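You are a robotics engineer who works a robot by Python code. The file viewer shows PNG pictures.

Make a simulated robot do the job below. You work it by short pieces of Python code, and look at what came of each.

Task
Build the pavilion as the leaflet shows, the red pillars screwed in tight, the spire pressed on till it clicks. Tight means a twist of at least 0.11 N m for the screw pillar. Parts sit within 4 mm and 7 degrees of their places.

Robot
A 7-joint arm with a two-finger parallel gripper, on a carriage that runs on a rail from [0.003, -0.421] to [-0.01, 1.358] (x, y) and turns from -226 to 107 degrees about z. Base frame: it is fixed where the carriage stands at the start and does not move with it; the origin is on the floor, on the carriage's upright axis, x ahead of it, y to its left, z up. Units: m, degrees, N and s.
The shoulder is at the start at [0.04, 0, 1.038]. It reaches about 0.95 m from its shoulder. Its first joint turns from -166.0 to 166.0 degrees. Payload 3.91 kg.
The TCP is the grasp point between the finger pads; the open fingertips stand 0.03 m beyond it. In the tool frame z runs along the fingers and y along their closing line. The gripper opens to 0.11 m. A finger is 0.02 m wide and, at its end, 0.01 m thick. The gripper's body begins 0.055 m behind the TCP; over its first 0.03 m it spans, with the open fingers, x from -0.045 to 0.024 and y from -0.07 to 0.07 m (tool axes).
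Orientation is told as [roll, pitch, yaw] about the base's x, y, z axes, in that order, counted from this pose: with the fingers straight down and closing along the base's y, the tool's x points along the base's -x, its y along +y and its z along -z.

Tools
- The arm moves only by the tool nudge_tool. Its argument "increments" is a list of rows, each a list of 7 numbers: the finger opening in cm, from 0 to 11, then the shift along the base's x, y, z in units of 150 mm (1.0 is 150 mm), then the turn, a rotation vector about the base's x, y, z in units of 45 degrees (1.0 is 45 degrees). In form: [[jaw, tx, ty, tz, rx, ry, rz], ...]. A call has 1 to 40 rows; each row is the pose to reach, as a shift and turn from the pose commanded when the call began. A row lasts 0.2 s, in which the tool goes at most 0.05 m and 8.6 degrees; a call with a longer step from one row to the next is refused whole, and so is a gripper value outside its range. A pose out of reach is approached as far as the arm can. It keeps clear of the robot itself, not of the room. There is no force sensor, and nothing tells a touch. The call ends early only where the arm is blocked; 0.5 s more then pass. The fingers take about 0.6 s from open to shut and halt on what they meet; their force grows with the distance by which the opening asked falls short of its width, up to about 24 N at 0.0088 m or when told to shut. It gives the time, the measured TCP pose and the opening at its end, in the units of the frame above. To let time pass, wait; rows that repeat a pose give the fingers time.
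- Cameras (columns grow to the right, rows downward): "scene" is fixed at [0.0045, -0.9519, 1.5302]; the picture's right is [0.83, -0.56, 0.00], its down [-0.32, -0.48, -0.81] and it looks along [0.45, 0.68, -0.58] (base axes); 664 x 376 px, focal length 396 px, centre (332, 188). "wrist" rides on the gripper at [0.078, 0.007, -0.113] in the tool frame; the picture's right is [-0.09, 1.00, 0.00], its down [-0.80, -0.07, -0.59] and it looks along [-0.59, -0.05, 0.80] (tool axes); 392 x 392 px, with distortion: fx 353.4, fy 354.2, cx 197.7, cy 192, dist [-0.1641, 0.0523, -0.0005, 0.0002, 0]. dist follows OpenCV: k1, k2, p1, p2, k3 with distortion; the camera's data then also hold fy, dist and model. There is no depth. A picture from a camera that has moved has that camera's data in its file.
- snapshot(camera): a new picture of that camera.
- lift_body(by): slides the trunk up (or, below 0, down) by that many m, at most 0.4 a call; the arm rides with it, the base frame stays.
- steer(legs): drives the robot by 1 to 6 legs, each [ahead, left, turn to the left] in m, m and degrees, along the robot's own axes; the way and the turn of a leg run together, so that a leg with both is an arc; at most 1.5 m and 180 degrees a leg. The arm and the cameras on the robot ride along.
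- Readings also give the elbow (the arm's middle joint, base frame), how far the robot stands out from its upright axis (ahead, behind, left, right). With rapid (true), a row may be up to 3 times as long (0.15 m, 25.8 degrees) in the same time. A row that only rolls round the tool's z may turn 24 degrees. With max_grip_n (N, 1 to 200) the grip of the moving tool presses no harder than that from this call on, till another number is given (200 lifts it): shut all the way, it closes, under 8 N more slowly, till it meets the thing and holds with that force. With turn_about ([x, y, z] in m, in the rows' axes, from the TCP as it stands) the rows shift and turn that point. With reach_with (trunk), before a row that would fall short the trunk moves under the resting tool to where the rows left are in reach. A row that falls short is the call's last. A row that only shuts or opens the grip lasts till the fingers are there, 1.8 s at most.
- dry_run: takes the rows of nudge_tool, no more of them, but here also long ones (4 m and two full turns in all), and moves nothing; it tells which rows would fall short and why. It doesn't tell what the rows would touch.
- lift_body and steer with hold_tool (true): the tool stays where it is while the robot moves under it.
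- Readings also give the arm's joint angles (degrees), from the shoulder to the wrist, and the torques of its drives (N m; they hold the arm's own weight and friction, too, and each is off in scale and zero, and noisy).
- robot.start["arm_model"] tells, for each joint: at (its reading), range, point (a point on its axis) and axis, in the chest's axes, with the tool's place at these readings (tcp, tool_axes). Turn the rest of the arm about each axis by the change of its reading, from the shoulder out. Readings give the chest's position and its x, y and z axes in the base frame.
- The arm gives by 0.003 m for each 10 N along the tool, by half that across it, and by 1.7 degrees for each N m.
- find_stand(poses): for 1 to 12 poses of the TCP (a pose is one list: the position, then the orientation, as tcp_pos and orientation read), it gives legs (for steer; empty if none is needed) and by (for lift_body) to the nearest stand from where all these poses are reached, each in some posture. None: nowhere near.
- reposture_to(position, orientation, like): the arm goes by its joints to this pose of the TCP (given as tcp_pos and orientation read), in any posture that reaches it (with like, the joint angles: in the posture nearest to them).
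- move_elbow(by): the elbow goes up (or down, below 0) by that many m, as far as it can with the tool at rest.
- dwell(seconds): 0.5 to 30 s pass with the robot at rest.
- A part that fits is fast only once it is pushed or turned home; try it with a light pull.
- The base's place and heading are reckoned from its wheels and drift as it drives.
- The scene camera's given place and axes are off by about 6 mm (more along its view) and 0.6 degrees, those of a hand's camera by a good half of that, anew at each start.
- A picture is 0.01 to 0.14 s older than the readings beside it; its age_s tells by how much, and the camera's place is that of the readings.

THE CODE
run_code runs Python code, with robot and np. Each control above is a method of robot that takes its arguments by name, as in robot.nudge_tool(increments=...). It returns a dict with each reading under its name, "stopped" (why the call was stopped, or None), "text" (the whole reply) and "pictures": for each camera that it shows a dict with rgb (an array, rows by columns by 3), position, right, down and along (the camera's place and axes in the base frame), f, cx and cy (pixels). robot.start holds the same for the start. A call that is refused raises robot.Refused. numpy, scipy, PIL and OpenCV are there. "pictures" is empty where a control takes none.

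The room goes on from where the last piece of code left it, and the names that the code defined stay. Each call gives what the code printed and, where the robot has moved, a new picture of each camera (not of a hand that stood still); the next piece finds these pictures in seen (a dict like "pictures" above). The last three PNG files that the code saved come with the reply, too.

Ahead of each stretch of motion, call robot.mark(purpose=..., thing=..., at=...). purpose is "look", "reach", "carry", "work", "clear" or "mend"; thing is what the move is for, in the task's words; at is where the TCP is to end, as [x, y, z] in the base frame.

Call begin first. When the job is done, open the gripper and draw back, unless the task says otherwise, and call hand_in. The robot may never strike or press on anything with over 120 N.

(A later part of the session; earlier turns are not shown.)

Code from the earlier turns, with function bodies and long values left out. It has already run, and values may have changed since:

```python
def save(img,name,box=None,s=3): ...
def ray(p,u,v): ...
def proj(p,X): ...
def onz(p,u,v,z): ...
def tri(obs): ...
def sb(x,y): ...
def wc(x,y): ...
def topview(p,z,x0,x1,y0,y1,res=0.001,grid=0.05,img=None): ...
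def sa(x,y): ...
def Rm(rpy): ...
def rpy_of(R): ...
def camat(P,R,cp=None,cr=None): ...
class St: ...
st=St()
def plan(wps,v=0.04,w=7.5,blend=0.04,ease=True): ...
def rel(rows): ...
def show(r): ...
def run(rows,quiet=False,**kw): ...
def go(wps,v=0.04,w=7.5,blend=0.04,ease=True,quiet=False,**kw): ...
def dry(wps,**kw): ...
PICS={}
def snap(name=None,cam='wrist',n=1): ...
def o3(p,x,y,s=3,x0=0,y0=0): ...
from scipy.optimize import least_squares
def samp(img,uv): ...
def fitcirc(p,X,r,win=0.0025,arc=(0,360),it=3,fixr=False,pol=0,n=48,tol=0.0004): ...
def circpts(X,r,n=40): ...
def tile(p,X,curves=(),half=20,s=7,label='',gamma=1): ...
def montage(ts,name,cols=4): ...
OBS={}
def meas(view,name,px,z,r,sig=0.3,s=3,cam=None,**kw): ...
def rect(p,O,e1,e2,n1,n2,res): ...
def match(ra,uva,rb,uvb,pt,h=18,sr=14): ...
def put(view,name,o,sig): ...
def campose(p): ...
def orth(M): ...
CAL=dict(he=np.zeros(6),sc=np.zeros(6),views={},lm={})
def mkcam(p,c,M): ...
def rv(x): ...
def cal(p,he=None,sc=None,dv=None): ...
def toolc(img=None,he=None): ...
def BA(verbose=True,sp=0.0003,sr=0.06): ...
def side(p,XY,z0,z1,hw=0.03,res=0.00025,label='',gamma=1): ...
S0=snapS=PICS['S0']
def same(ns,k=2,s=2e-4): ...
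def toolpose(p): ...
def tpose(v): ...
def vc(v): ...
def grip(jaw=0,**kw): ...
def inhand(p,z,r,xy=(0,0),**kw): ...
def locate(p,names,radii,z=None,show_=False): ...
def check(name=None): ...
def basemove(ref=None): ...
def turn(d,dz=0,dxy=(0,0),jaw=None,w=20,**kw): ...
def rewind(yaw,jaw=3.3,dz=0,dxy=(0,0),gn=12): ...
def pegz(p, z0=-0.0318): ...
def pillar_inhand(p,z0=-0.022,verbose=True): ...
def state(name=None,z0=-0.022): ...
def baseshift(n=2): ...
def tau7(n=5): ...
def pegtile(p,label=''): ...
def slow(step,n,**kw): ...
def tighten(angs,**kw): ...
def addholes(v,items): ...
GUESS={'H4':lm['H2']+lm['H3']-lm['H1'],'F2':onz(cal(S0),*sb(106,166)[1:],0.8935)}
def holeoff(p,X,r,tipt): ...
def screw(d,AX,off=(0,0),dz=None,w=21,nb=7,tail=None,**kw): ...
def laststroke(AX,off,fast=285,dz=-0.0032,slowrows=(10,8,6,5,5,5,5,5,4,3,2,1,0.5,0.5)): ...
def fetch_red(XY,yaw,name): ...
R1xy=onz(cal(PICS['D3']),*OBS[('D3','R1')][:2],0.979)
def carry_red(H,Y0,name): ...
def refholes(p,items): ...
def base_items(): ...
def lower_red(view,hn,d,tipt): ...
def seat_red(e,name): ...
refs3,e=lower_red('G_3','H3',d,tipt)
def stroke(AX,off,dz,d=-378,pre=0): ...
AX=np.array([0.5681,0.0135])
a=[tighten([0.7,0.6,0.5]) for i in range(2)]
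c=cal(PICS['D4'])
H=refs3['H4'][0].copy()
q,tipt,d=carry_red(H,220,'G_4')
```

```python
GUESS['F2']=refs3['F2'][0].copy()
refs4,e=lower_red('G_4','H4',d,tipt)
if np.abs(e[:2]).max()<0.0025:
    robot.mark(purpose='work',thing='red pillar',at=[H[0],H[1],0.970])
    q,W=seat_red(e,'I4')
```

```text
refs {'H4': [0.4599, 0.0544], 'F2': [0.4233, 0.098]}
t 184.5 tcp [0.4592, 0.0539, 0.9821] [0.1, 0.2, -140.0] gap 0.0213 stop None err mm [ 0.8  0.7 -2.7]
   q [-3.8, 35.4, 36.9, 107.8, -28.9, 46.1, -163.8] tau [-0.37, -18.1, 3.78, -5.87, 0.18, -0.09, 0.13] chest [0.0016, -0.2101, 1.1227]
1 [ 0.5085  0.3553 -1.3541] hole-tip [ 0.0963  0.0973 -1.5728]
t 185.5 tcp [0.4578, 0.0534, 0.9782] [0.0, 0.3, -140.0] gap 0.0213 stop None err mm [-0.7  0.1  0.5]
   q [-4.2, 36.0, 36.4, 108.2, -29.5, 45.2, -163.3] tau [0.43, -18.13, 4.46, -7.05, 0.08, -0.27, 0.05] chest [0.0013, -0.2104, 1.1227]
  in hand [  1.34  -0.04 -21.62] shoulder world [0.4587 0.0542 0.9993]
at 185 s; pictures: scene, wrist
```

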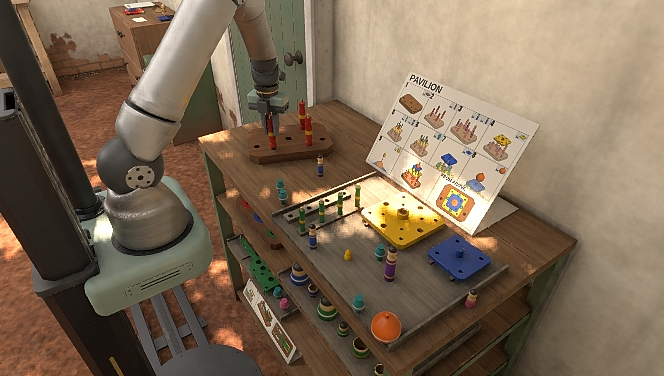

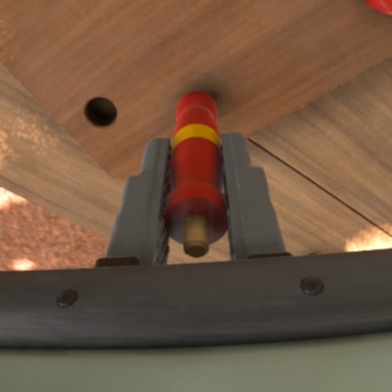

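```python
AX=np.array([0.4592,0.0544])
stroke(AX,q[:2]+[0.0002,0],-0.003,pre=-0.0006)
q,W=state('I4b',-0.02);print(baseshift())
assert W[2]<0.998
rewind(220,dxy=AX-st.P[:2]+[0.0002,0.0],dz=0.001,gn=200)
q,W=state('I4c',-0.02)
stroke(AX,q[:2]+[0.0002,0],-0.0035)
q,W=state('I4d',-0.02);print(baseshift())
```

```text
t 190.0 tcp [0.4567, 0.0552, 0.9744] [-0.1, 0.3, -158.5] gap 0.0213 stop None err mm [-1.1  1.4  0.3]
   q [-72.1, 43.8, -53.2, 108.1, 45.0, 51.6, 154.9] tau [0.12, -17.04, -5.91, -7.04, 0.52, -0.85, 0.12] chest [0.0011, -0.2104, 1.1227]
  in hand [  1.15   0.02 -21.43] shoulder world [0.4581 0.0552 0.9956]
[-0.1  2.3 -0.1  0.3]
t 195.4 tcp [0.459, 0.0544, 0.9749] [0.1, 0.3, -139.9] gap 0.0206 stop None err mm [-0.4  0.  -0.2]
   q [-3.9, 36.8, 37.0, 107.8, -30.5, 45.4, -162.7] tau [0.57, -17.9, 3.01, -6.37, -0.13, -0.07, 0.14] chest [0.0014, -0.2102, 1.1235]
  in hand [ -0.57  -0.07 -20.56] shoulder world [0.4596 0.0547 0.9952]
t 200.0 tcp [0.4588, 0.0551, 0.972] [-0.1, 0.1, -158.3] gap 0.0206 stop None err mm [-0.8  0.6  0.4]
   q [-72.1, 44.6, -53.7, 107.8, 45.9, 52.0, 154.1] tau [-0.1, -15.64, -4.69, -5.0, 0.37, -0.25, 0.15] chest [0.0013, -0.2103, 1.1228]
  in hand [ -0.35   0.05 -20.88] shoulder world [0.4588 0.0549 0.9928]
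[ 0.8  1.9  0.3 -0.2]
at 200 s; pictures: scene, wrist
```

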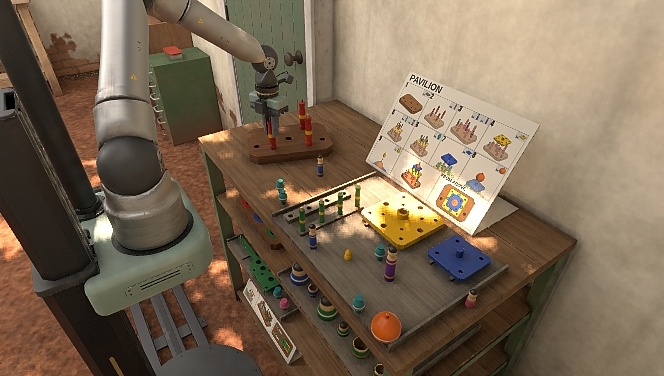

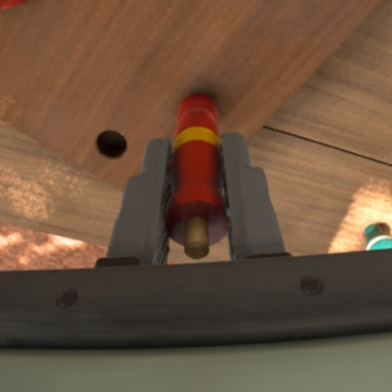

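```python
AX=np.array([0.4589,0.0548])
rewind(220,dxy=AX-st.P[:2]+[0.0003,-0.0002],dz=0.001,gn=21)
q,W=state('I4e',-0.02)
laststroke(AX,q[:2]+[0.0002,0],fast=295,dz=-0.0035,slowrows=(13,10,8,7,6,6,6,5,5,4,3,2,1,0.5,0.5))
a=[tighten([0.7,0.6,0.5]) for i in range(2)]
q,W=state('I4f',-0.02);print(st.rpy,baseshift())
```

```text
t 205.7 tcp [0.4592, 0.0554, 0.9718] [0.0, 0.1, -140.1] gap 0.0209 stop None err mm [ 0.   0.8 -0.8]
   q [-3.8, 37.2, 37.2, 107.7, -30.9, 45.4, -162.3] tau [-0.29, -17.44, 4.38, -5.85, 0.17, -0.04, 0.05] chest [0.0022, -0.21, 1.1225]
  in hand [ -0.76  -0.02 -21.17] shoulder world [0.459  0.0551 0.9931]
t 212.3 tcp [0.4589, 0.0553, 0.9688] [0.0, 0.4, -151.8] gap 0.0209 stop None err mm [-0.5  0.3 -0.3]
   q [-71.1, 43.9, -51.9, 107.9, 44.9, 50.7, 148.3] tau [-0.84, -15.9, -4.51, -4.96, 0.37, 0.05, 0.3] chest [0.0022, -0.21, 1.1229]
dt 0.8 yaw cmd -153.80000000000007 read -153.5 q7 150.0 tau7 0.29 gap 0.0209
dt 0.8 yaw cmd -155.60000000000008 read -155.4 q7 151.5 tau7 0.36 gap 0.0209
  in hand [ -0.96   0.01 -20.76] shoulder world [0.459  0.0548 0.9899]
[   0.     0.  -155.6] [ 0.8  1.9  0.3 -0.2]
at 214 s; pictures: scene, wrist
```

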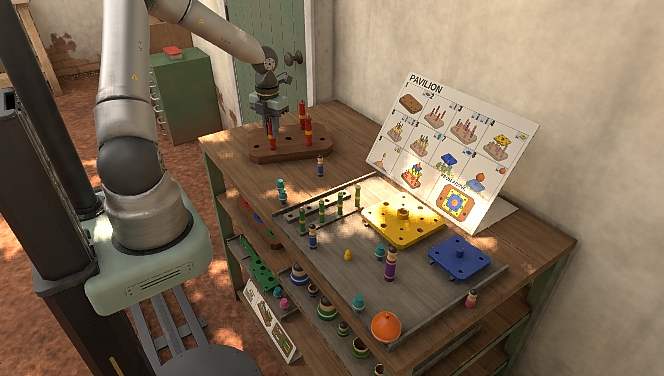

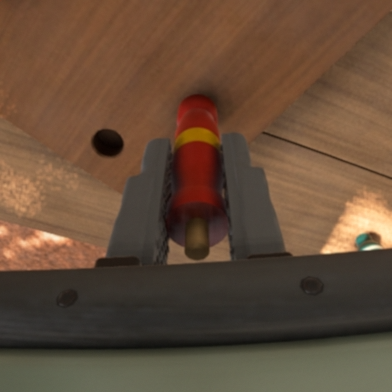

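```python
# the base shifted after pillar 2: later pictures get their own landmark names
for k in [k for k in OBS if k[0] in ('G_2','I2b')]: del OBS[k]
def sphere_obs(v,name,px,sig=0.5):
    OBS[(v,name)]=(px[0],px[1],sig)
BA(False,sp=0.0006);lm=CAL['lm']
for n in ['T1','T2','G1p','G2p','G3p','G4p','BH2','R1']:
    if n in lm: print(n,lm[n],CAL['sd'][n]*1e3)
montage([side(vc(v),lm['BH2'],0.84,0.95,hw=0.02,res=0.0002,label=v,gamma=0.7) for v in ['A','B','C','G_3','I3b','I3f','S0']],'a.png',7)
ts=[]
for v,X,r in [('V4',lm['HC'],0.0114),('I2b',lm['HC'],0.0114),('I3',lm['HC'],0.0114),('V4',lm['F1'],0.0094),('G2',lm['F1'],0.0094),('F',lm['F1'],0.0094),('G_4',GUESS['F2'],0.0094),('T2',lm['F1'],0.0094)]:
    ts.append(tile(vc(v),X,[circpts(X-[0,0,0.01],r,20)],half=22,s=7,gamma=0.45,label=v))
montage(ts,'b.png',4)
```

```text
chi2 53.65356616917693 dof 116
he mm [2.1234 0.5365 2.1009] +- [0.4133 0.3751 1.4606] deg [-0.0989  0.0322 -0.0635] +- [0.0763 0.1049 0.0945]
sc [-2.1961  0.3841  2.1392] [-0.5294  0.2639 -0.4581] tip [0.0262 0.0094]
  big W0 [('R1p', array([2.2, 4.1]))]
tips [[0.6, 0.5], [1.0, 0.2], [-1.5, 0.1], [-1.1, 1.2]]
T1 [ 0.3701 -0.173   0.9039] [0.3673 0.4549 1.6002]
T2 [ 0.3877 -0.1255  0.9038] [0.3648 0.4896 1.594 ]
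G1p [ 0.3504 -0.3114  0.9487] [0.7031 0.614  1.5921]
G3p [ 0.462  -0.3104  0.9487] [0.4367 0.3274 1.5807]
G4p [ 0.5178 -0.31    0.9486] [0.3651 0.3179 1.5772]
BH2 [ 0.528  -0.1141  0.9251] [0.9422 2.4789 3.7256]
at 214 s; pictures: a.png, b.png
```

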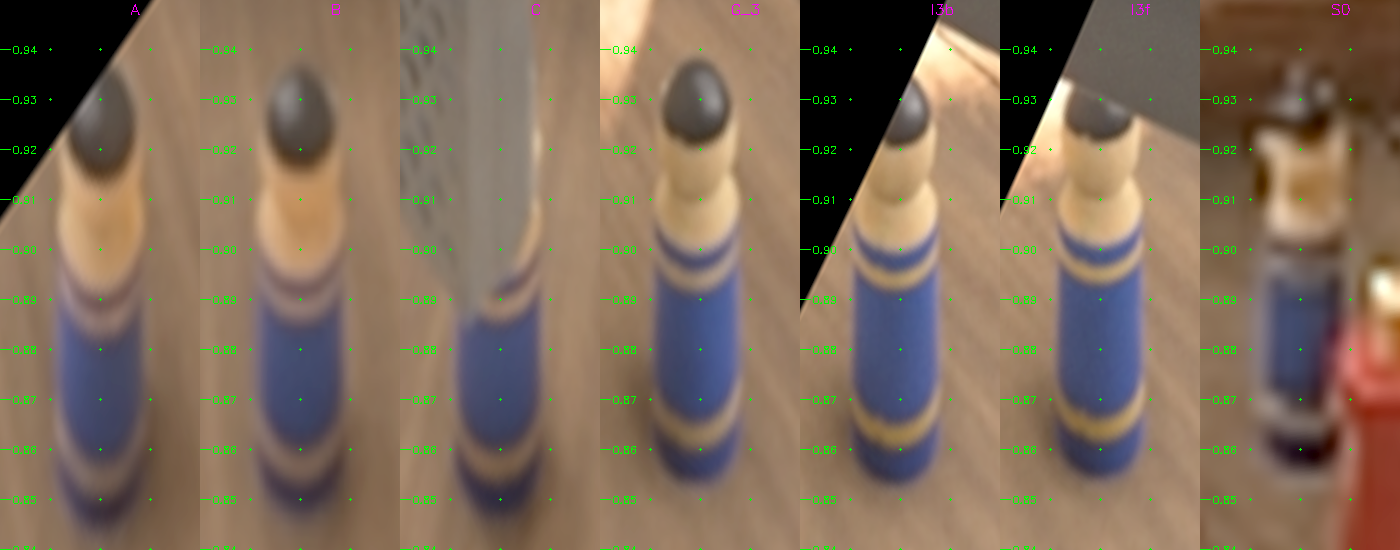

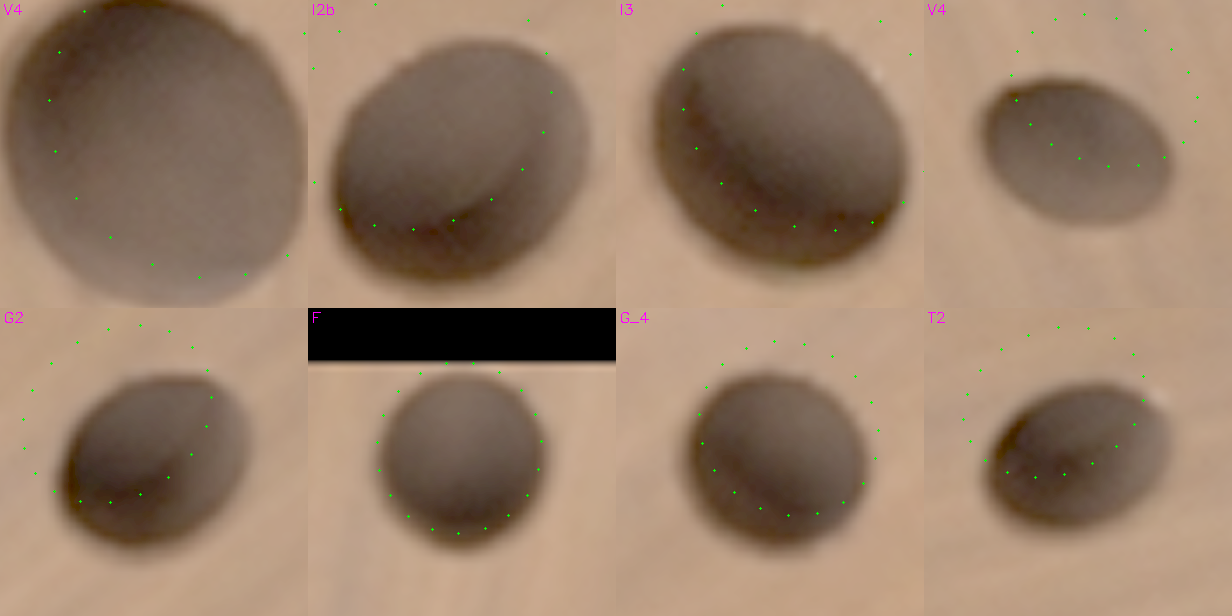

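```python
del OBS[('W0','R1p')]
ZT=0.860;ZB=0.894
T=np.array([0.5277,-0.1141,ZT+0.057])
robot.mark(purpose='clear',thing='red pillar',at=list(st.P+[0,0,0.08]))
grip(4.2,quiet=True)
robot.mark(purpose='reach',thing='blue figure',at=list(T))
go([(st.P+[0,0,0.095],st.rpy+[0,0,20],4.2),(T+[0,0,0.135],[0,0,-75],4.0),(T,[0,0,-55],3.8)],blend=0.04,w=8.2)
p=snap('Bl1',n=2)
c=cal(p);X=np.r_[T[:2],ZT]
Y,rr,_,sh=fitcirc(c,X,0.0085,win=0.002,arc=(125-75,125+75),fixr=True);print(Y,sh,p['_tp'][1].T@(Y-p['_tp'][0]))
montage([tile(c,X+[0,0,0.03],[circpts(Y,0.0085),circpts(Y+[0,0,0.049],0.0085)],half=80,s=5)],'a.png')
```

```text
t 217.9 tcp [0.5272, -0.1145, 0.9141] [0.3, 0.1, -55.2] gap 0.0386 stop None err mm [-0.5 -0.4 -2.9]
   q [-33.4, 41.6, -28.6, 108.5, 31.6, 37.7, 40.5] tau [-0.43, -19.25, -2.47, -5.07, 0.22, -0.1, 0.15] chest [0.0013, -0.2107, 1.122]
[ 0.5287 -0.1161  0.86  ] 0.9166666666666666 [-0.0026 -0.0002  0.0549]
at 218 s; pictures: scene, wrist, a.png
```

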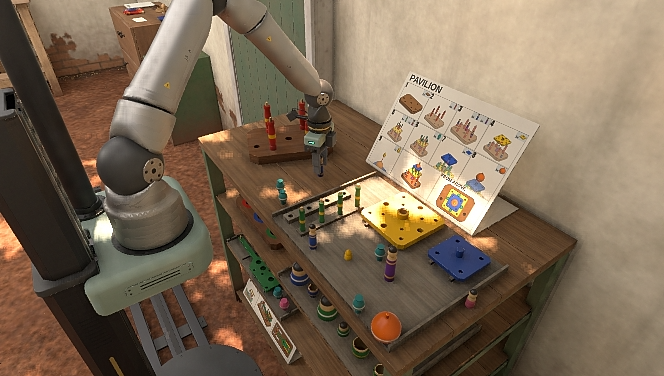

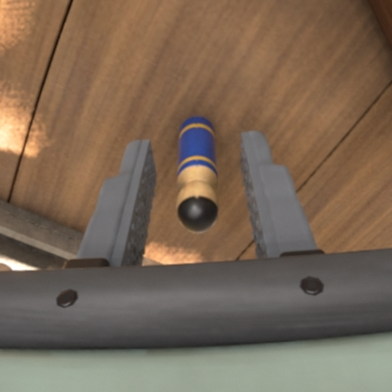

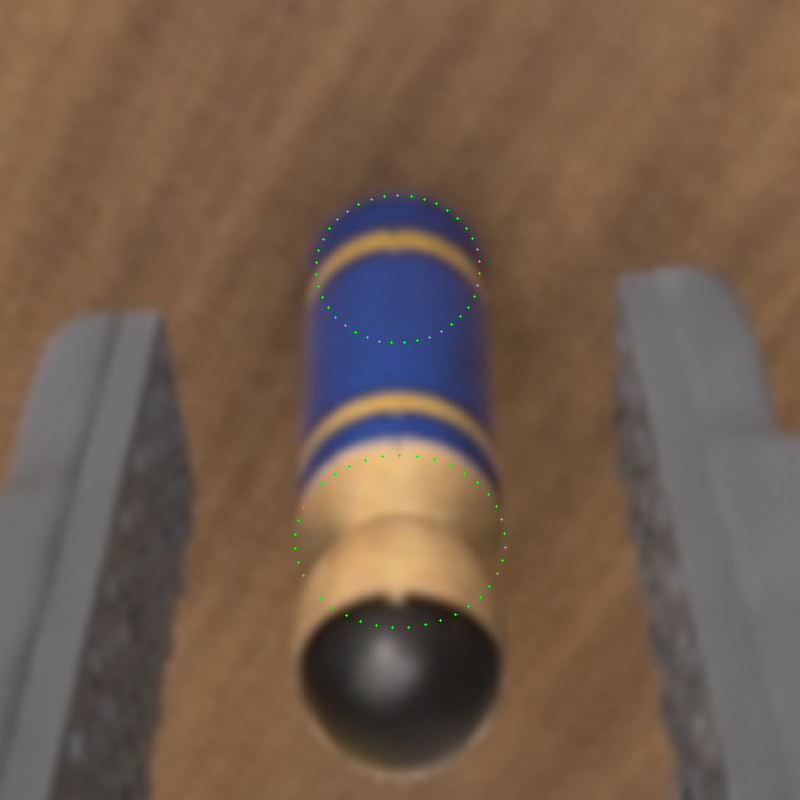

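```python
def frontarc(c,X,r,half=60,**kw):
    d=c['position']-X;a=np.degrees(np.arctan2(d[1],d[0]))
    return fitcirc(c,X,r,arc=(a-half,a+half),fixr=True,**kw)
ts=[]
for name,z,pol in [('Bb',0.861,1),('Bt',0.907,-1)]:
    obs=[]
    for v in ['A','B','C','G_3','I3','I3b','I3f','Bl1']:
        if v=='C' and name=='Bt': continue
        c=vc(v);X=np.array([0.528,-0.1148,z])
        Y,_,rms,sh=frontarc(c,X,0.0085,win=0.002 if name=='Bb' else 0.0015,pol=pol)
        print(name,v,Y,round(sh,2));ts.append(tile(c,Y,[circpts(Y,0.0085)],half=25,s=4,label=v+name))
        if sh>0.7: obs.append((c,*proj(c,Y)[0]));OBS[(v,name)]=(*proj(c,Y)[0],0.4)
    print(tri(obs))
montage(ts,'a.png',8)
```

```text
Bb A [ 0.5281 -0.1141  0.861 ] 0.98
Bb B [ 0.5281 -0.1139  0.861 ] 1.0
Bb C [ 0.5279 -0.1144  0.861 ] 1.0
Bb G_3 [ 0.5273 -0.1172  0.861 ] 1.0
Bb I3 [ 0.5268 -0.1171  0.861 ] 0.88
Bb I3b [ 0.5276 -0.1165  0.861 ] 1.0
Bb I3f [ 0.5265 -0.1166  0.861 ] 1.0
Bb Bl1 [ 0.5286 -0.1157  0.861 ] 1.0
(array([ 0.528 , -0.1153,  0.863 ]), [0.0004162773537821881, 0.0001729697180230054, 0.0003231906646360799, 0.0005970691104253147, 0.0002368398815777882, 0.0005445660576401666, 0.00045212067271057315, 0.0004418666258307433])
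Bt A [ 0.5281 -0.1144  0.907 ] 1.0
Bt B [ 0.528  -0.1147  0.907 ] 1.0
Bt G_3 [ 0.5275 -0.1162  0.907 ] 1.0
Bt I3 [ 0.5273 -0.116   0.907 ] 1.0
Bt I3b [ 0.528  -0.1157  0.907 ] 1.0
Bt I3f [ 0.5269 -0.1157  0.907 ] 1.0
Bt Bl1 [ 0.5284 -0.1158  0.907 ] 1.0
(array([ 0.528 , -0.1151,  0.9079]), [0.00026457721369180806, 0.00018117452492720138, 0.0003538649254510389, 7.1621341554873e-05, 0.0005456092014025356, 0.0004916988536341175, 0.00013180013681967162])
at 218 s; pictures: a.png
```

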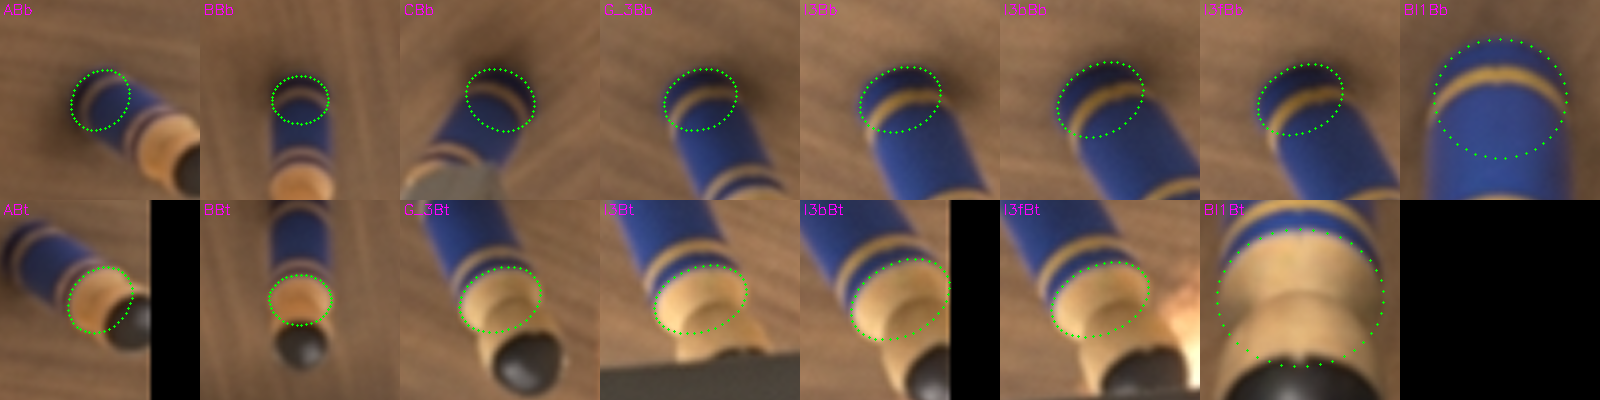

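```python
def fig_inhand(p,r,zb,L,polb=1,polt=-1,verbose=True):
    c=toolc(p)
    X1,_,_,s1=fitcirc(c,[0,0,zb-L],r,arc=(-55,55),fixr=True,win=0.003,pol=polt)
    X2,_,_,s2=fitcirc(c,[X1[0],X1[1],zb],r,arc=(-60,60),fixr=True,win=0.002,pol=polb)
    U=np.r_[proj(c,X1),proj(c,X2)]
    f=lambda q:np.r_[(proj(c,np.array([[q[0],q[1],q[2]-L],[q[0],q[1],q[2]]]))-U).ravel()/0.3,(q[2]-zb)/0.001]
    s=least_squares(f,[0,0,zb],x_scale=1e-3)
    if verbose: print('  foot in hand',np.round(s.x*1e3,2),'top',np.round(X1*1e3,2),'foot',np.round(X2*1e3,2),round(s1,2),round(s2,2))
    return s.x
fig_inhand(PICS['Bl1'],0.0085,0.052,0.0449)
grip(0,max_grip_n=10)
f=fig_inhand(snap('Bl1g',n=2),0.0085,0.052,0.0449)
H=np.array([0.6244,0.022,ZB]);Y0=-20.5
Tg=H+[0,0,0.032]-Rm([0,0,Y0])@f
robot.mark(purpose='carry',thing='blue figure',at=list(Tg-[0,0,0.044]))
go([(st.P+[0,0,0.07],None,None),([0.625,-0.07,1.005],[0,0,-30],None),(Tg+[0,0,0.03],[0,0,Y0],None),(Tg,None,None)],blend=0.04)
p=snap('Bl1h',n=2);f=fig_inhand(p,0.0085,0.052,0.0449,polb=0)
d=holeoff(p,H,0.0094,f)
```

```text
foot in hand [-1.27  0.05 51.63] top [-1.57  0.06  7.1 ] foot [-1.4  -0.02 52.  ] 1.0 1.0
t 219.4 tcp [0.5272, -0.1144, 0.9141] [0.3, 0.0, -55.2] gap 0.0164 stop None err mm [-0.5 -0.3 -2.9]
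   q [-33.4, 41.6, -28.5, 108.5, 31.6, 37.6, 40.6] tau [-0.31, -18.94, -2.62, -5.38, 0.22, -0.02, 0.07] chest [0.0013, -0.2107, 1.122]
  foot in hand [-1.5   0.08 51.44] top [-1.96  0.11  7.1 ] foot [-1.69 -0.06 52.  ] 1.0 1.0
t 221.8 tcp [0.621, 0.0218, 0.9781] [-0.2, 0.3, -20.7] gap 0.0162 stop None err mm [-2.  -0.7  0.7]
   q [-35.8, 49.6, -23.4, 76.5, 20.8, 58.5, 29.4] tau [0.2, -22.62, -1.89, -7.59, 0.21, -0.07, -0.01] chest [0.0012, -0.2108, 1.1222]
  foot in hand [-1.02  0.13 50.87] top [-1.94  0.12  7.1 ] foot [-1.41 -0.01 52.  ] 1.0 1.0
  hole [0.6258 0.0222 0.894 ] r 9.50 share 0.77 hole-tip [  3.8   0.1 -32.8]
at 222 s; pictures: scene, wrist
```

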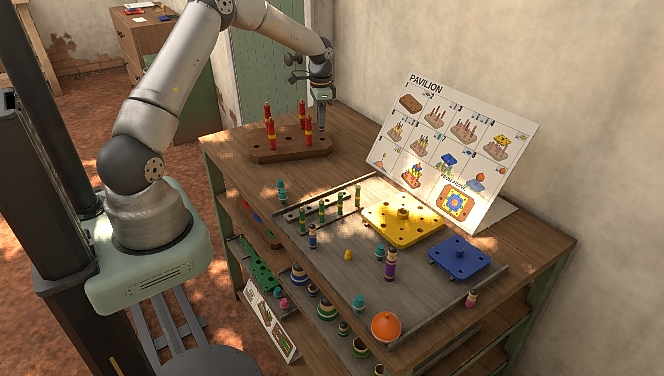

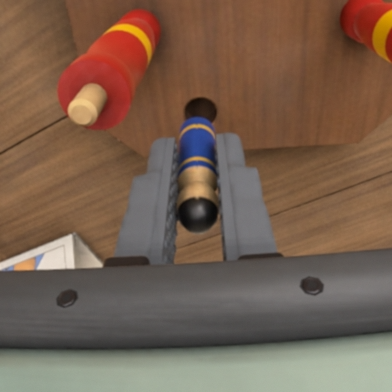

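```python
def rimoff(p,X,r,f,half=65,win=0.003,pol=1,rf=None,img=None):
    c=cal(p);P,R=p['_tp'];Y,_,rms,sh=frontarc(c,np.array(X),r,half=half,win=win,pol=pol)
    tip=P+R@np.array(f);print('  hole',Y,'share %.2f'%sh,'hole-foot',np.round((Y-tip)*1e3,1),'tool',np.round(R.T@(Y-tip)*1e3,1))
    if img: montage([tile(c,Y,[circpts(Y,r)]+([circpts(tip,rf)] if rf else []),half=30,s=9,gamma=0.6)],img)
    return Y-tip,Y
f=np.array([-0.0014,0,0.0517])
d,Y=rimoff(p,H,0.0094,f,half=90)
go([(st.P+[d[0]*0.8,d[1]*0.8,d[2]+0.006],None,None)],v=0.025)
p=snap('Bl1i',n=3);fig_inhand(p,0.0085,0.052,0.0449,polb=0)
d,Y=rimoff(p,Y,0.0094,f,half=55,win=0.002,rf=0.0085,img='a.png')
```

```text
hole [0.6257 0.0223 0.894 ] share 1.00 hole-foot [  3.4   0.4 -32. ] tool [-3.2  1.7 31.9]
t 223.1 tcp [0.6256, 0.023, 0.9517] [-0.3, 0.3, -20.7] gap 0.0162 stop None err mm [-0.1  0.2  0.2]
   q [-35.1, 52.4, -22.5, 75.6, 21.4, 56.5, 29.1] tau [0.22, -23.74, -2.36, -7.5, 0.2, 0.0, 0.1] chest [0.0014, -0.2107, 1.1221]
  foot in hand [-0.93  0.11 50.74] top [-1.95  0.1   7.1 ] foot [-1.36 -0.05 52.  ] 1.0 1.0
  hole [0.6249 0.0226 0.894 ] share 1.00 hole-foot [-1.6 -0.1 -5.3] tool [ 1.4 -0.7  5.3]
at 223 s; pictures: scene, wrist, a.png
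```

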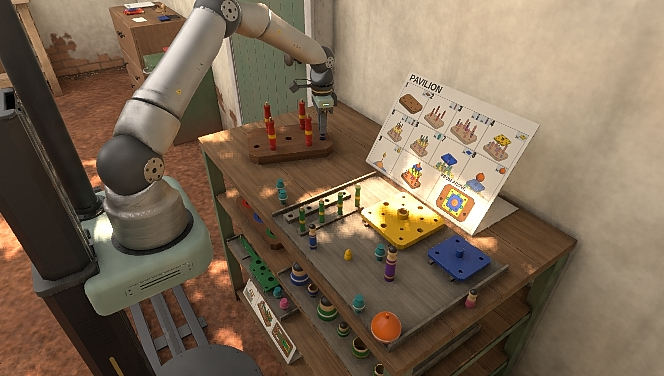

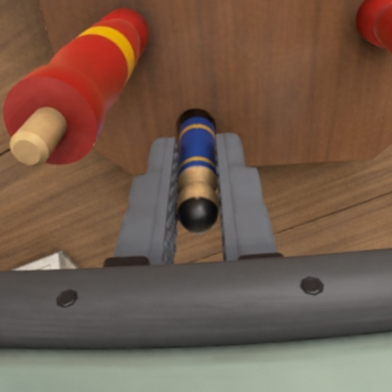

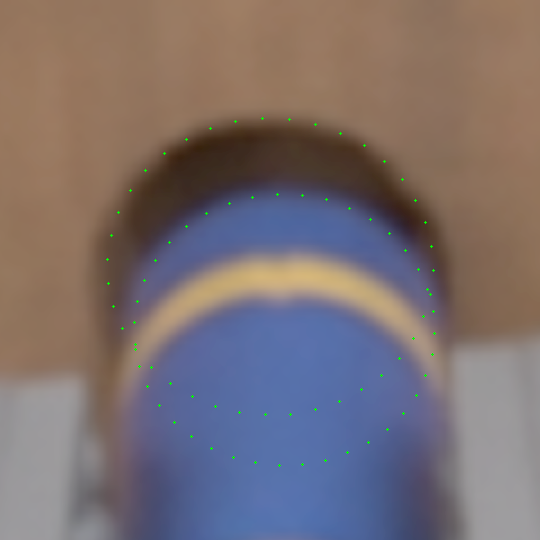

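```python
go([(st.P+[d[0]*0.7,d[1]*0.7,d[2]+0.002],None,None)],v=0.005)
p=snap('Bl1j',n=3)
d,Y=rimoff(p,Y,0.0094,f,half=50,win=0.0012,rf=0.0085,img='a.png')
```

```text
t 224.1 tcp [0.6242, 0.0238, 0.948] [-0.2, 0.3, -20.7] gap 0.0162 stop None err mm [-0.4  1.1 -0.2]
   q [-35.1, 52.5, -22.4, 75.9, 21.4, 56.1, 29.2] tau [0.28, -23.67, -2.54, -7.05, 0.19, -0.1, 0.1] chest [0.0014, -0.2107, 1.1221]
  hole [0.6241 0.0224 0.894 ] share 1.00 hole-foot [-0.8 -0.8 -1.9] tool [ 0.4 -1.1  1.9]
at 224 s; pictures: scene, wrist, a.png
```

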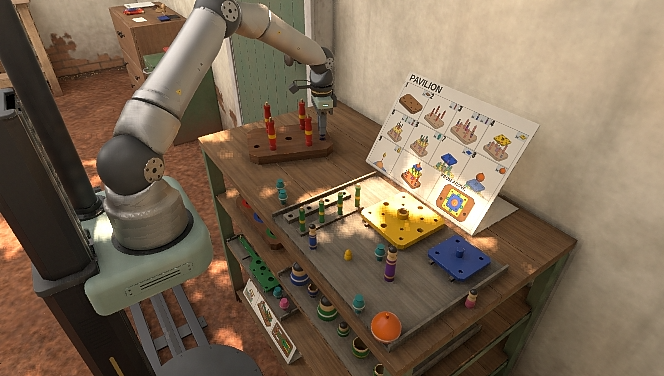

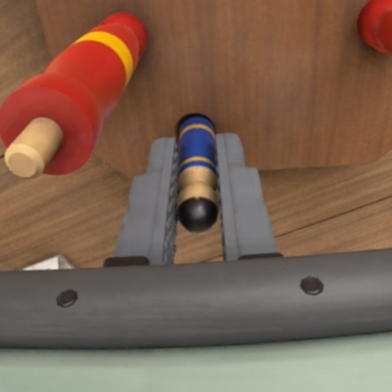

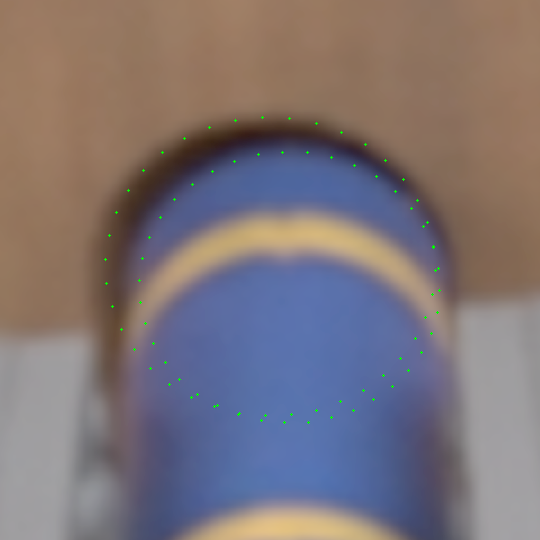

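```python
P0=st.P.copy()
go([(P0+[-0.0006,-0.0008,-0.001],None,None),(P0+[-0.0006,-0.0008,-0.007],None,None)],v=0.004,blend=0.001)
p=snap('Bl1k',n=3);c=toolc(p);print(fitcirc(c,[-0.002,0,0.0071],0.0085,arc=(-55,55),fixr=True,win=0.003,pol=-1))
d,Y=rimoff(p,Y,0.0094,f,half=50,win=0.0012,rf=0.0085,img='a.png')
```

```text
t 225.1 tcp [0.625, 0.0215, 0.9427] [-0.2, 0.3, -20.6] gap 0.0162 stop None err mm [ 1.  -0.4  1.5]
   q [-34.9, 52.9, -22.2, 76.0, 21.5, 55.6, 28.9] tau [0.84, -23.62, -2.73, -7.61, 0.11, -0.41, -0.01] chest [0.0011, -0.2107, 1.1221]
(array([-0.002 ,  0.0001,  0.0071]), 0.0085, 5.2103645914148426e-05, np.float64(1.0))
  hole [0.6242 0.0225 0.894 ] share 1.00 hole-foot [-1.2  0.6  3.9] tool [ 1.4  0.1 -3.9]
at 225 s; pictures: scene, wrist, a.png
```

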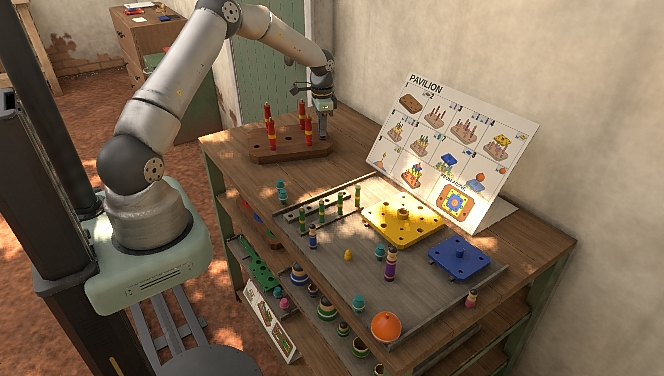

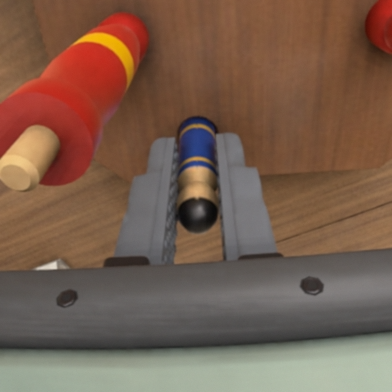

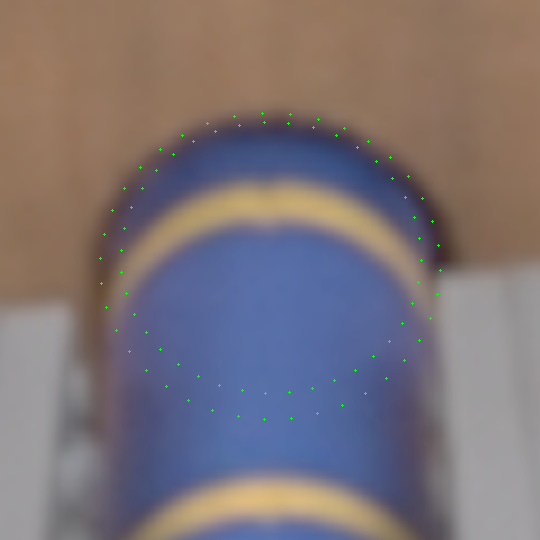

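```python
go([(st.P+[-0.0004,0,-0.008],None,None)],v=0.006)
p=snap('Bl1l',n=2);c=toolc(p);print(fitcirc(c,[-0.002,0,0.0071],0.0085,arc=(-55,55),fixr=True,win=0.003,pol=-1));P,R=toolpose(p);print('depth',ZB-(P+R@f)[2])
```

```text
t 226.2 tcp [0.6256, 0.0231, 0.9327] [-0.2, 0.3, -20.5] gap 0.0162 stop None err mm [ 2.   1.2 -0.5]
   q [-34.8, 53.6, -22.0, 76.2, 21.7, 54.7, 28.8] tau [-0.27, -23.53, -2.52, -6.85, 0.19, -0.09, 0.07] chest [0.0013, -0.2108, 1.1221]
(array([-0.0021,  0.    ,  0.0071]), 0.0085, 6.071431750917007e-05, np.float64(1.0))
depth 0.012689809057501833
at 226 s; pictures: scene, wrist
```

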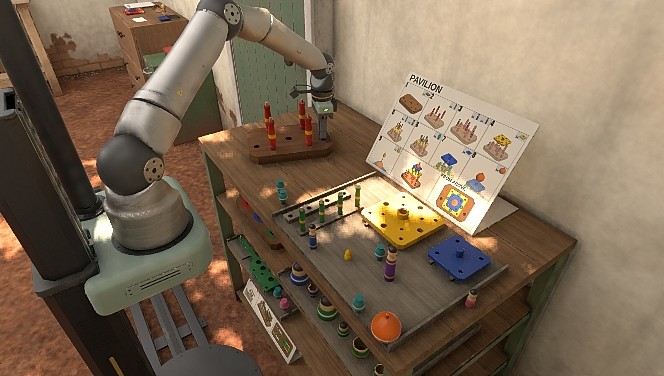

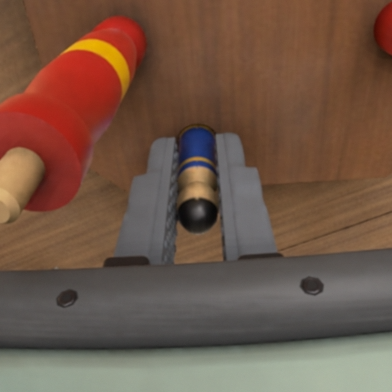

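```python
robot.mark(purpose='clear',thing='blue figure',at=list(st.P+[0,0,0.1]))
grip(3.4,quiet=True)
p=snap('Bl1m',n=2);c=toolc(p);print(fitcirc(c,[-0.002,0,0.0071],0.0085,arc=(-55,55),fixr=True,win=0.004,pol=-1))
T=np.r_[lm['BH1'][:2],0.867+0.054]
robot.mark(purpose='reach',thing='blue figure',at=list(T))
go([(np.r_[st.P[:2],1.055],None,4),(np.r_[T[:2],1.055],[0,0,62],5),(np.r_[T[:2],0.99],[0,0,70],5)],blend=0.045,w=8.2)
p=snap('Bl2a',n=2);c=cal(p)
Y1=frontarc(c,np.r_[T[:2],0.913],0.0085,win=0.004,pol=-1);Y2=frontarc(c,np.r_[Y1[0][:2],0.868],0.0085,win=0.002,pol=1);print(Y1,Y2)
montage([tile(c,Y1[0],[circpts(Y1[0],0.0085),circpts(Y2[0],0.0085)],half=50,s=6)],'a.png')
```

```text
(array([-0.0018, -0.0002,  0.0071]), 0.0085, 5.518113599358639e-05, np.float64(1.0))
t 230.9 tcp [0.345, -0.3683, 0.9894] [0.0, 0.1, 69.7] gap 0.0513 stop None err mm [ 0.9  0.2 -0.6]
   q [6.9, 14.3, -22.2, 135.7, 10.0, 31.5, -106.7] tau [-0.68, -11.38, -0.57, -5.37, 0.03, -0.08, 0.14] chest [0.0014, -0.2108, 1.1216]
(array([ 0.3435, -0.3686,  0.913 ]), 0.0085, 0.0001058222315957811, np.float64(1.0)) (array([ 0.3432, -0.369 ,  0.868 ]), 0.0085, 0.00010164710196679954, np.float64(1.0))
at 231 s; pictures: scene, wrist, a.png
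```

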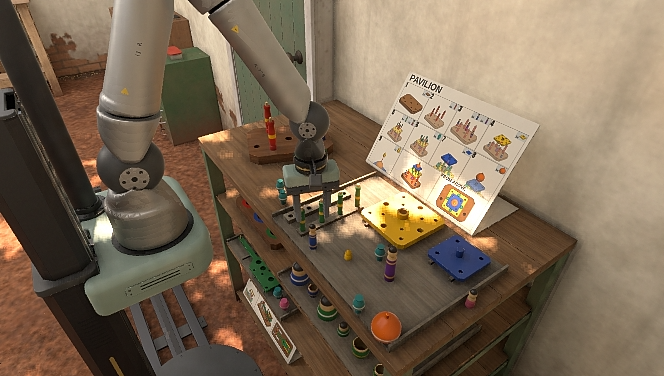

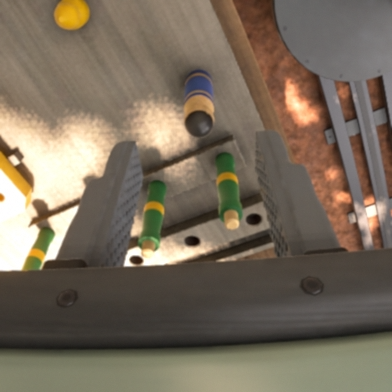

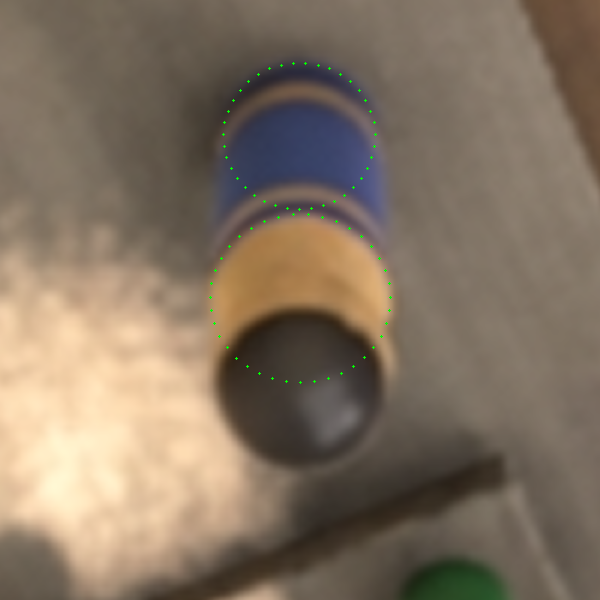

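```python
OBS[('Bl2a','B2t')]=(*proj(c,Y1[0])[0],0.4)
T=np.array([0.3430,-0.3689,0.9215])
go([(T,None,3.8)],v=0.03)
p=snap('Bl2b',n=2);c=cal(p);Y=frontarc(c,np.r_[T[:2],0.913],0.0085,win=0.003,pol=-1)[0];OBS[('Bl2b','B2t')]=(*proj(c,Y)[0],0.4);print(Y)
print(tri([(vc(v),*OBS[(v,'B2t')][:2]) for v in ['Bl2a','Bl2b']]))
zb=st.last['tcp_pos'][2]*0.5+st.P[2]*0.5-0.8685
f=fig_inhand(p,0.0085,zb,0.0449)
assert np.abs(f[:2]).max()<0.003
grip(0,max_grip_n=10,quiet=True)
f=fig_inhand(snap('Bl2g',n=2),0.0085,zb,0.0449)
H=np.array([0.4228,0.0984,ZB]);Y0=159.5
Tg=H+[0,0,0.032]-Rm([0,0,Y0])@f
robot.mark(purpose='carry',thing='blue figure',at=list(Tg-[0,0,0.044]))
go([(np.r_[st.P[:2],1.03],None,None),([0.385,0.05,1.03],[0,0,150],None),(Tg+[0,0,0.03],[0,0,Y0],None),(Tg,None,None)],blend=0.04,w=8.2)
p=snap('Bl2h',n=2);fig_inhand(p,0.0085,f[2],0.0449,polb=0)
d,Y=rimoff(p,H,0.0094,f,half=90,win=0.004)
```

```text
t 232.8 tcp [0.3429, -0.3659, 0.9202] [0.1, 0.2, 69.8] gap 0.0379 stop None err mm [-0.1  3.  -1.3]
   q [12.2, 24.8, -16.5, 137.5, 19.9, 19.9, -115.9] tau [0.02, -12.92, -0.49, -4.23, 0.17, -0.13, 0.11] chest [0.0014, -0.2108, 1.1219]
[ 0.3441 -0.3687  0.913 ]
(array([ 0.3436, -0.3691,  0.914 ]), [0.00032089659835156305, 0.0003208965983517463])
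  foot in hand [ 2.48 -1.83 50.99] top [ 1.42 -1.89  7.45] foot [ 2.05 -2.   52.35] 1.0 1.0
  foot in hand [ 2.5  -0.07 50.81] top [ 1.31 -0.19  7.45] foot [ 1.99 -0.12 52.35] 1.0 1.0
t 238.5 tcp [0.4224, 0.0983, 0.9793] [0.0, 0.2, 159.3] gap 0.0165 stop None err mm [ 2.  -0.9  2.5]
   q [-33.9, 30.6, 6.6, 108.6, -5.4, 41.0, -115.6] tau [0.12, -18.72, 0.94, -6.29, 0.09, -0.11, 0.15] chest [0.0014, -0.2107, 1.122]
  foot in hand [ 3.45  0.03 49.12] top [ 2.15 -0.14  5.91] foot [ 2.87  0.06 50.81] 1.0 1.0
  hole [0.4224 0.0992 0.894 ] share 1.00 hole-foot [ -1.9   1.5 -33.1] tool [-2.4 -0.7 33.1]
at 239 s; pictures: scene, wrist
```

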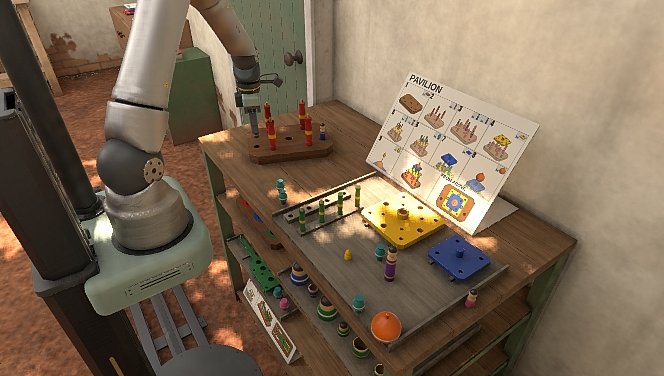

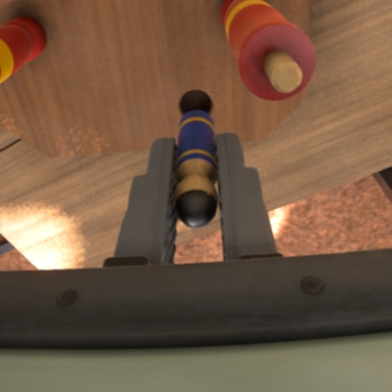

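```python
f=np.array([0.0024,0,0.0512])
go([(st.P+[d[0]*0.7,d[1]*0.7,d[2]+0.004],None,None)],v=0.025)
p=snap('Bl2i',n=3)
d,Y=rimoff(p,Y,0.0094,f,half=55,win=0.002,rf=0.0085,img='a.png')
```

```text
t 239.8 tcp [0.4194, 0.1015, 0.9478] [0.0, 0.2, 159.3] gap 0.0165 stop None err mm [0.3 1.3 0.1]
   q [-34.5, 33.9, 6.4, 109.2, -6.2, 37.2, -114.4] tau [0.11, -18.97, 1.39, -5.85, 0.16, -0.06, 0.08] chest [0.0013, -0.2108, 1.122]
  hole [0.4232 0.0988 0.894 ] share 0.81 hole-foot [ 1.2 -1.3 -2.7] tool [1.6 0.7 2.7]
at 240 s; pictures: scene, wrist, a.png
```

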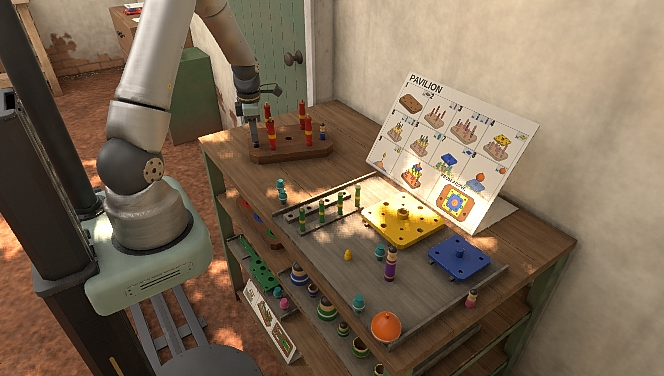

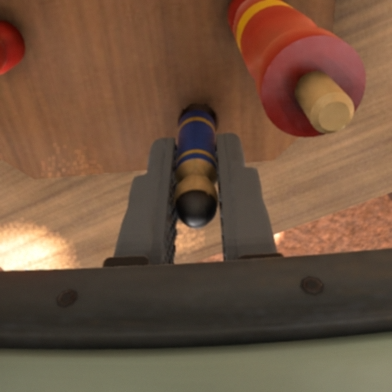

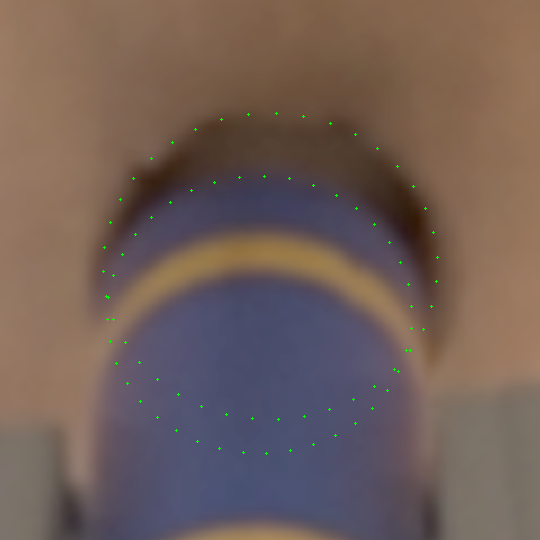

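```python
def insert(d,depth,k=0.85):
    P0=st.P.copy();s=np.array(d[:2])*k
    return go([(P0+[s[0],s[1],min(0,d[2]+0.002)],None,None),(P0+[s[0],s[1],d[2]-depth],None,None)],v=0.004,blend=0.001)
t0=st.last['joint torques'][1]
r=insert(d,0.004)
p=snap('Bl2k',n=3);c=toolc(p);X=fitcirc(c,[0.002,0,0.0063],0.0085,arc=(-55,55),fixr=True,win=0.003,pol=-1);print(X)
d2,Y2=rimoff(p,Y,0.0094,f,half=50,win=0.0012,rf=0.0085,img='a.png')
print(fitcirc(toolc(PICS['Bl2i']),[0.002,0,0.0063],0.0085,arc=(-55,55),fixr=True,win=0.003,pol=-1))
```

```text
t 240.9 tcp [0.421, 0.1, 0.9405] [-0.1, 0.0, 159.2] gap 0.0165 stop None err mm [ 0.9  0.8 -0.5]
   q [-34.1, 34.7, 6.6, 109.4, -6.3, 36.2, -114.7] tau [0.89, -18.35, 0.55, -6.02, -0.11, -0.06, 0.14] chest [0.0014, -0.2106, 1.122]
(array([ 0.0019, -0.0001,  0.0063]), 0.0085, 4.7417124763946804e-05, np.float64(1.0))
  hole [0.4235 0.0989 0.894 ] share 0.90 hole-foot [ 0.7 -0.   4.6] tool [ 0.6 -0.2 -4.6]
(array([ 0.0019, -0.0001,  0.0063]), 0.0085, 4.0162159066864924e-05, np.float64(1.0))
at 241 s; pictures: scene, wrist, a.png
```

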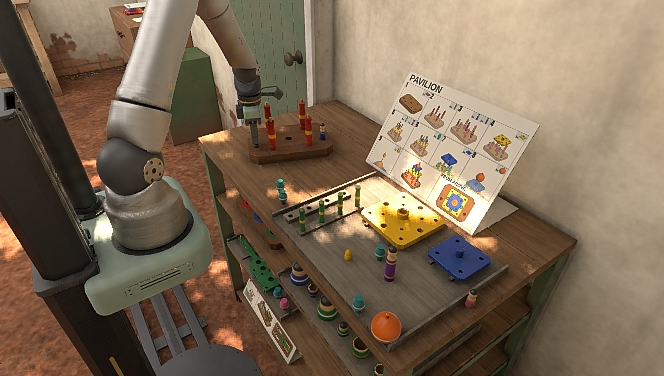

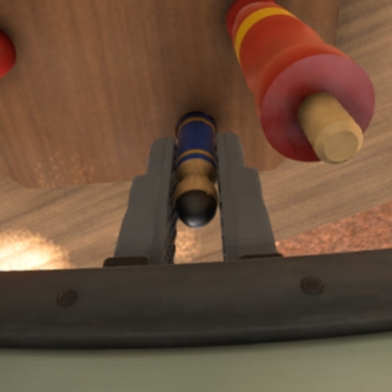

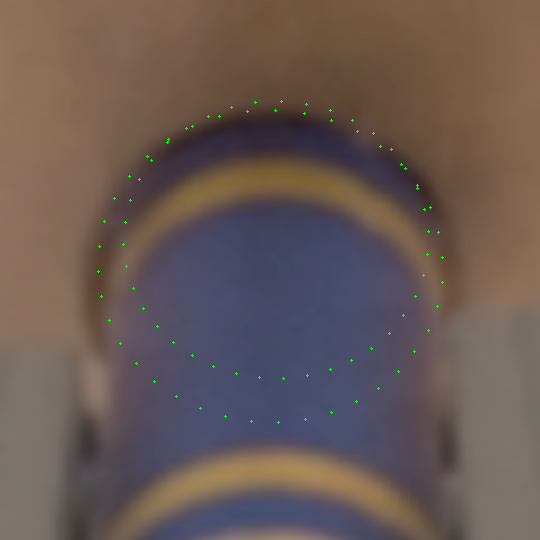

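```python
go([(st.P+[0.0002,0,-0.0075],None,None)],v=0.006)
robot.mark(purpose='clear',thing='blue figure',at=list(st.P+[0,0,0.1]))
grip(3.4,quiet=True)
p=snap('Bl2m',n=2);c=toolc(p);print(fitcirc(c,[0.002,0,0.0063],0.0085,arc=(-55,55),fixr=True,win=0.004,pol=-1))
T=np.r_[lm['PH'][:2],0.939]
robot.mark(purpose='reach',thing='purple figure',at=list(T))
go([(np.r_[st.P[:2],1.06],None,4),(np.r_[T[:2],1.06],[0,0,48],7),(np.r_[T[:2],1.015],[0,0,40],7)],blend=0.04,w=8.2)
p=snap('Pa',n=3);c=cal(p)
montage([side(c,T,0.85,0.98,hw=0.02,res=0.0002),side(cal(S0),T,0.85,0.98,hw=0.02,res=0.0002),side(vc('W0'),T,0.85,0.98,hw=0.02,res=0.0002)],'a.png')
save(p['rgb'],'b.png',(0,0,392,280),3)
```

```text
t 241.9 tcp [0.4202, 0.1006, 0.9333] [0.0, 0.1, 159.2] gap 0.0165 stop None err mm [-0.1  1.4 -0.2]
   q [-34.4, 35.5, 6.3, 109.4, -6.6, 35.4, -114.3] tau [-0.02, -18.71, 1.0, -5.44, 0.09, -0.13, 0.05] chest [0.0014, -0.2107, 1.122]
(array([ 0.0034, -0.0001,  0.0063]), 0.0085, 9.019746253340408e-05, np.float64(1.0))
t 247.6 tcp [0.4306, -0.5394, 1.0158] [0.1, 0.3, 39.8] gap 0.0702 stop None err mm [0.  2.  0.8]
   q [17.1, 32.7, -30.3, 102.9, 20.6, 50.1, -96.7] tau [0.34, -17.49, -2.0, -7.14, 0.12, -0.03, 0.05] chest [0.0014, -0.2107, 1.1219]
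at 248 s; pictures: scene, wrist, a.png, b.png
```

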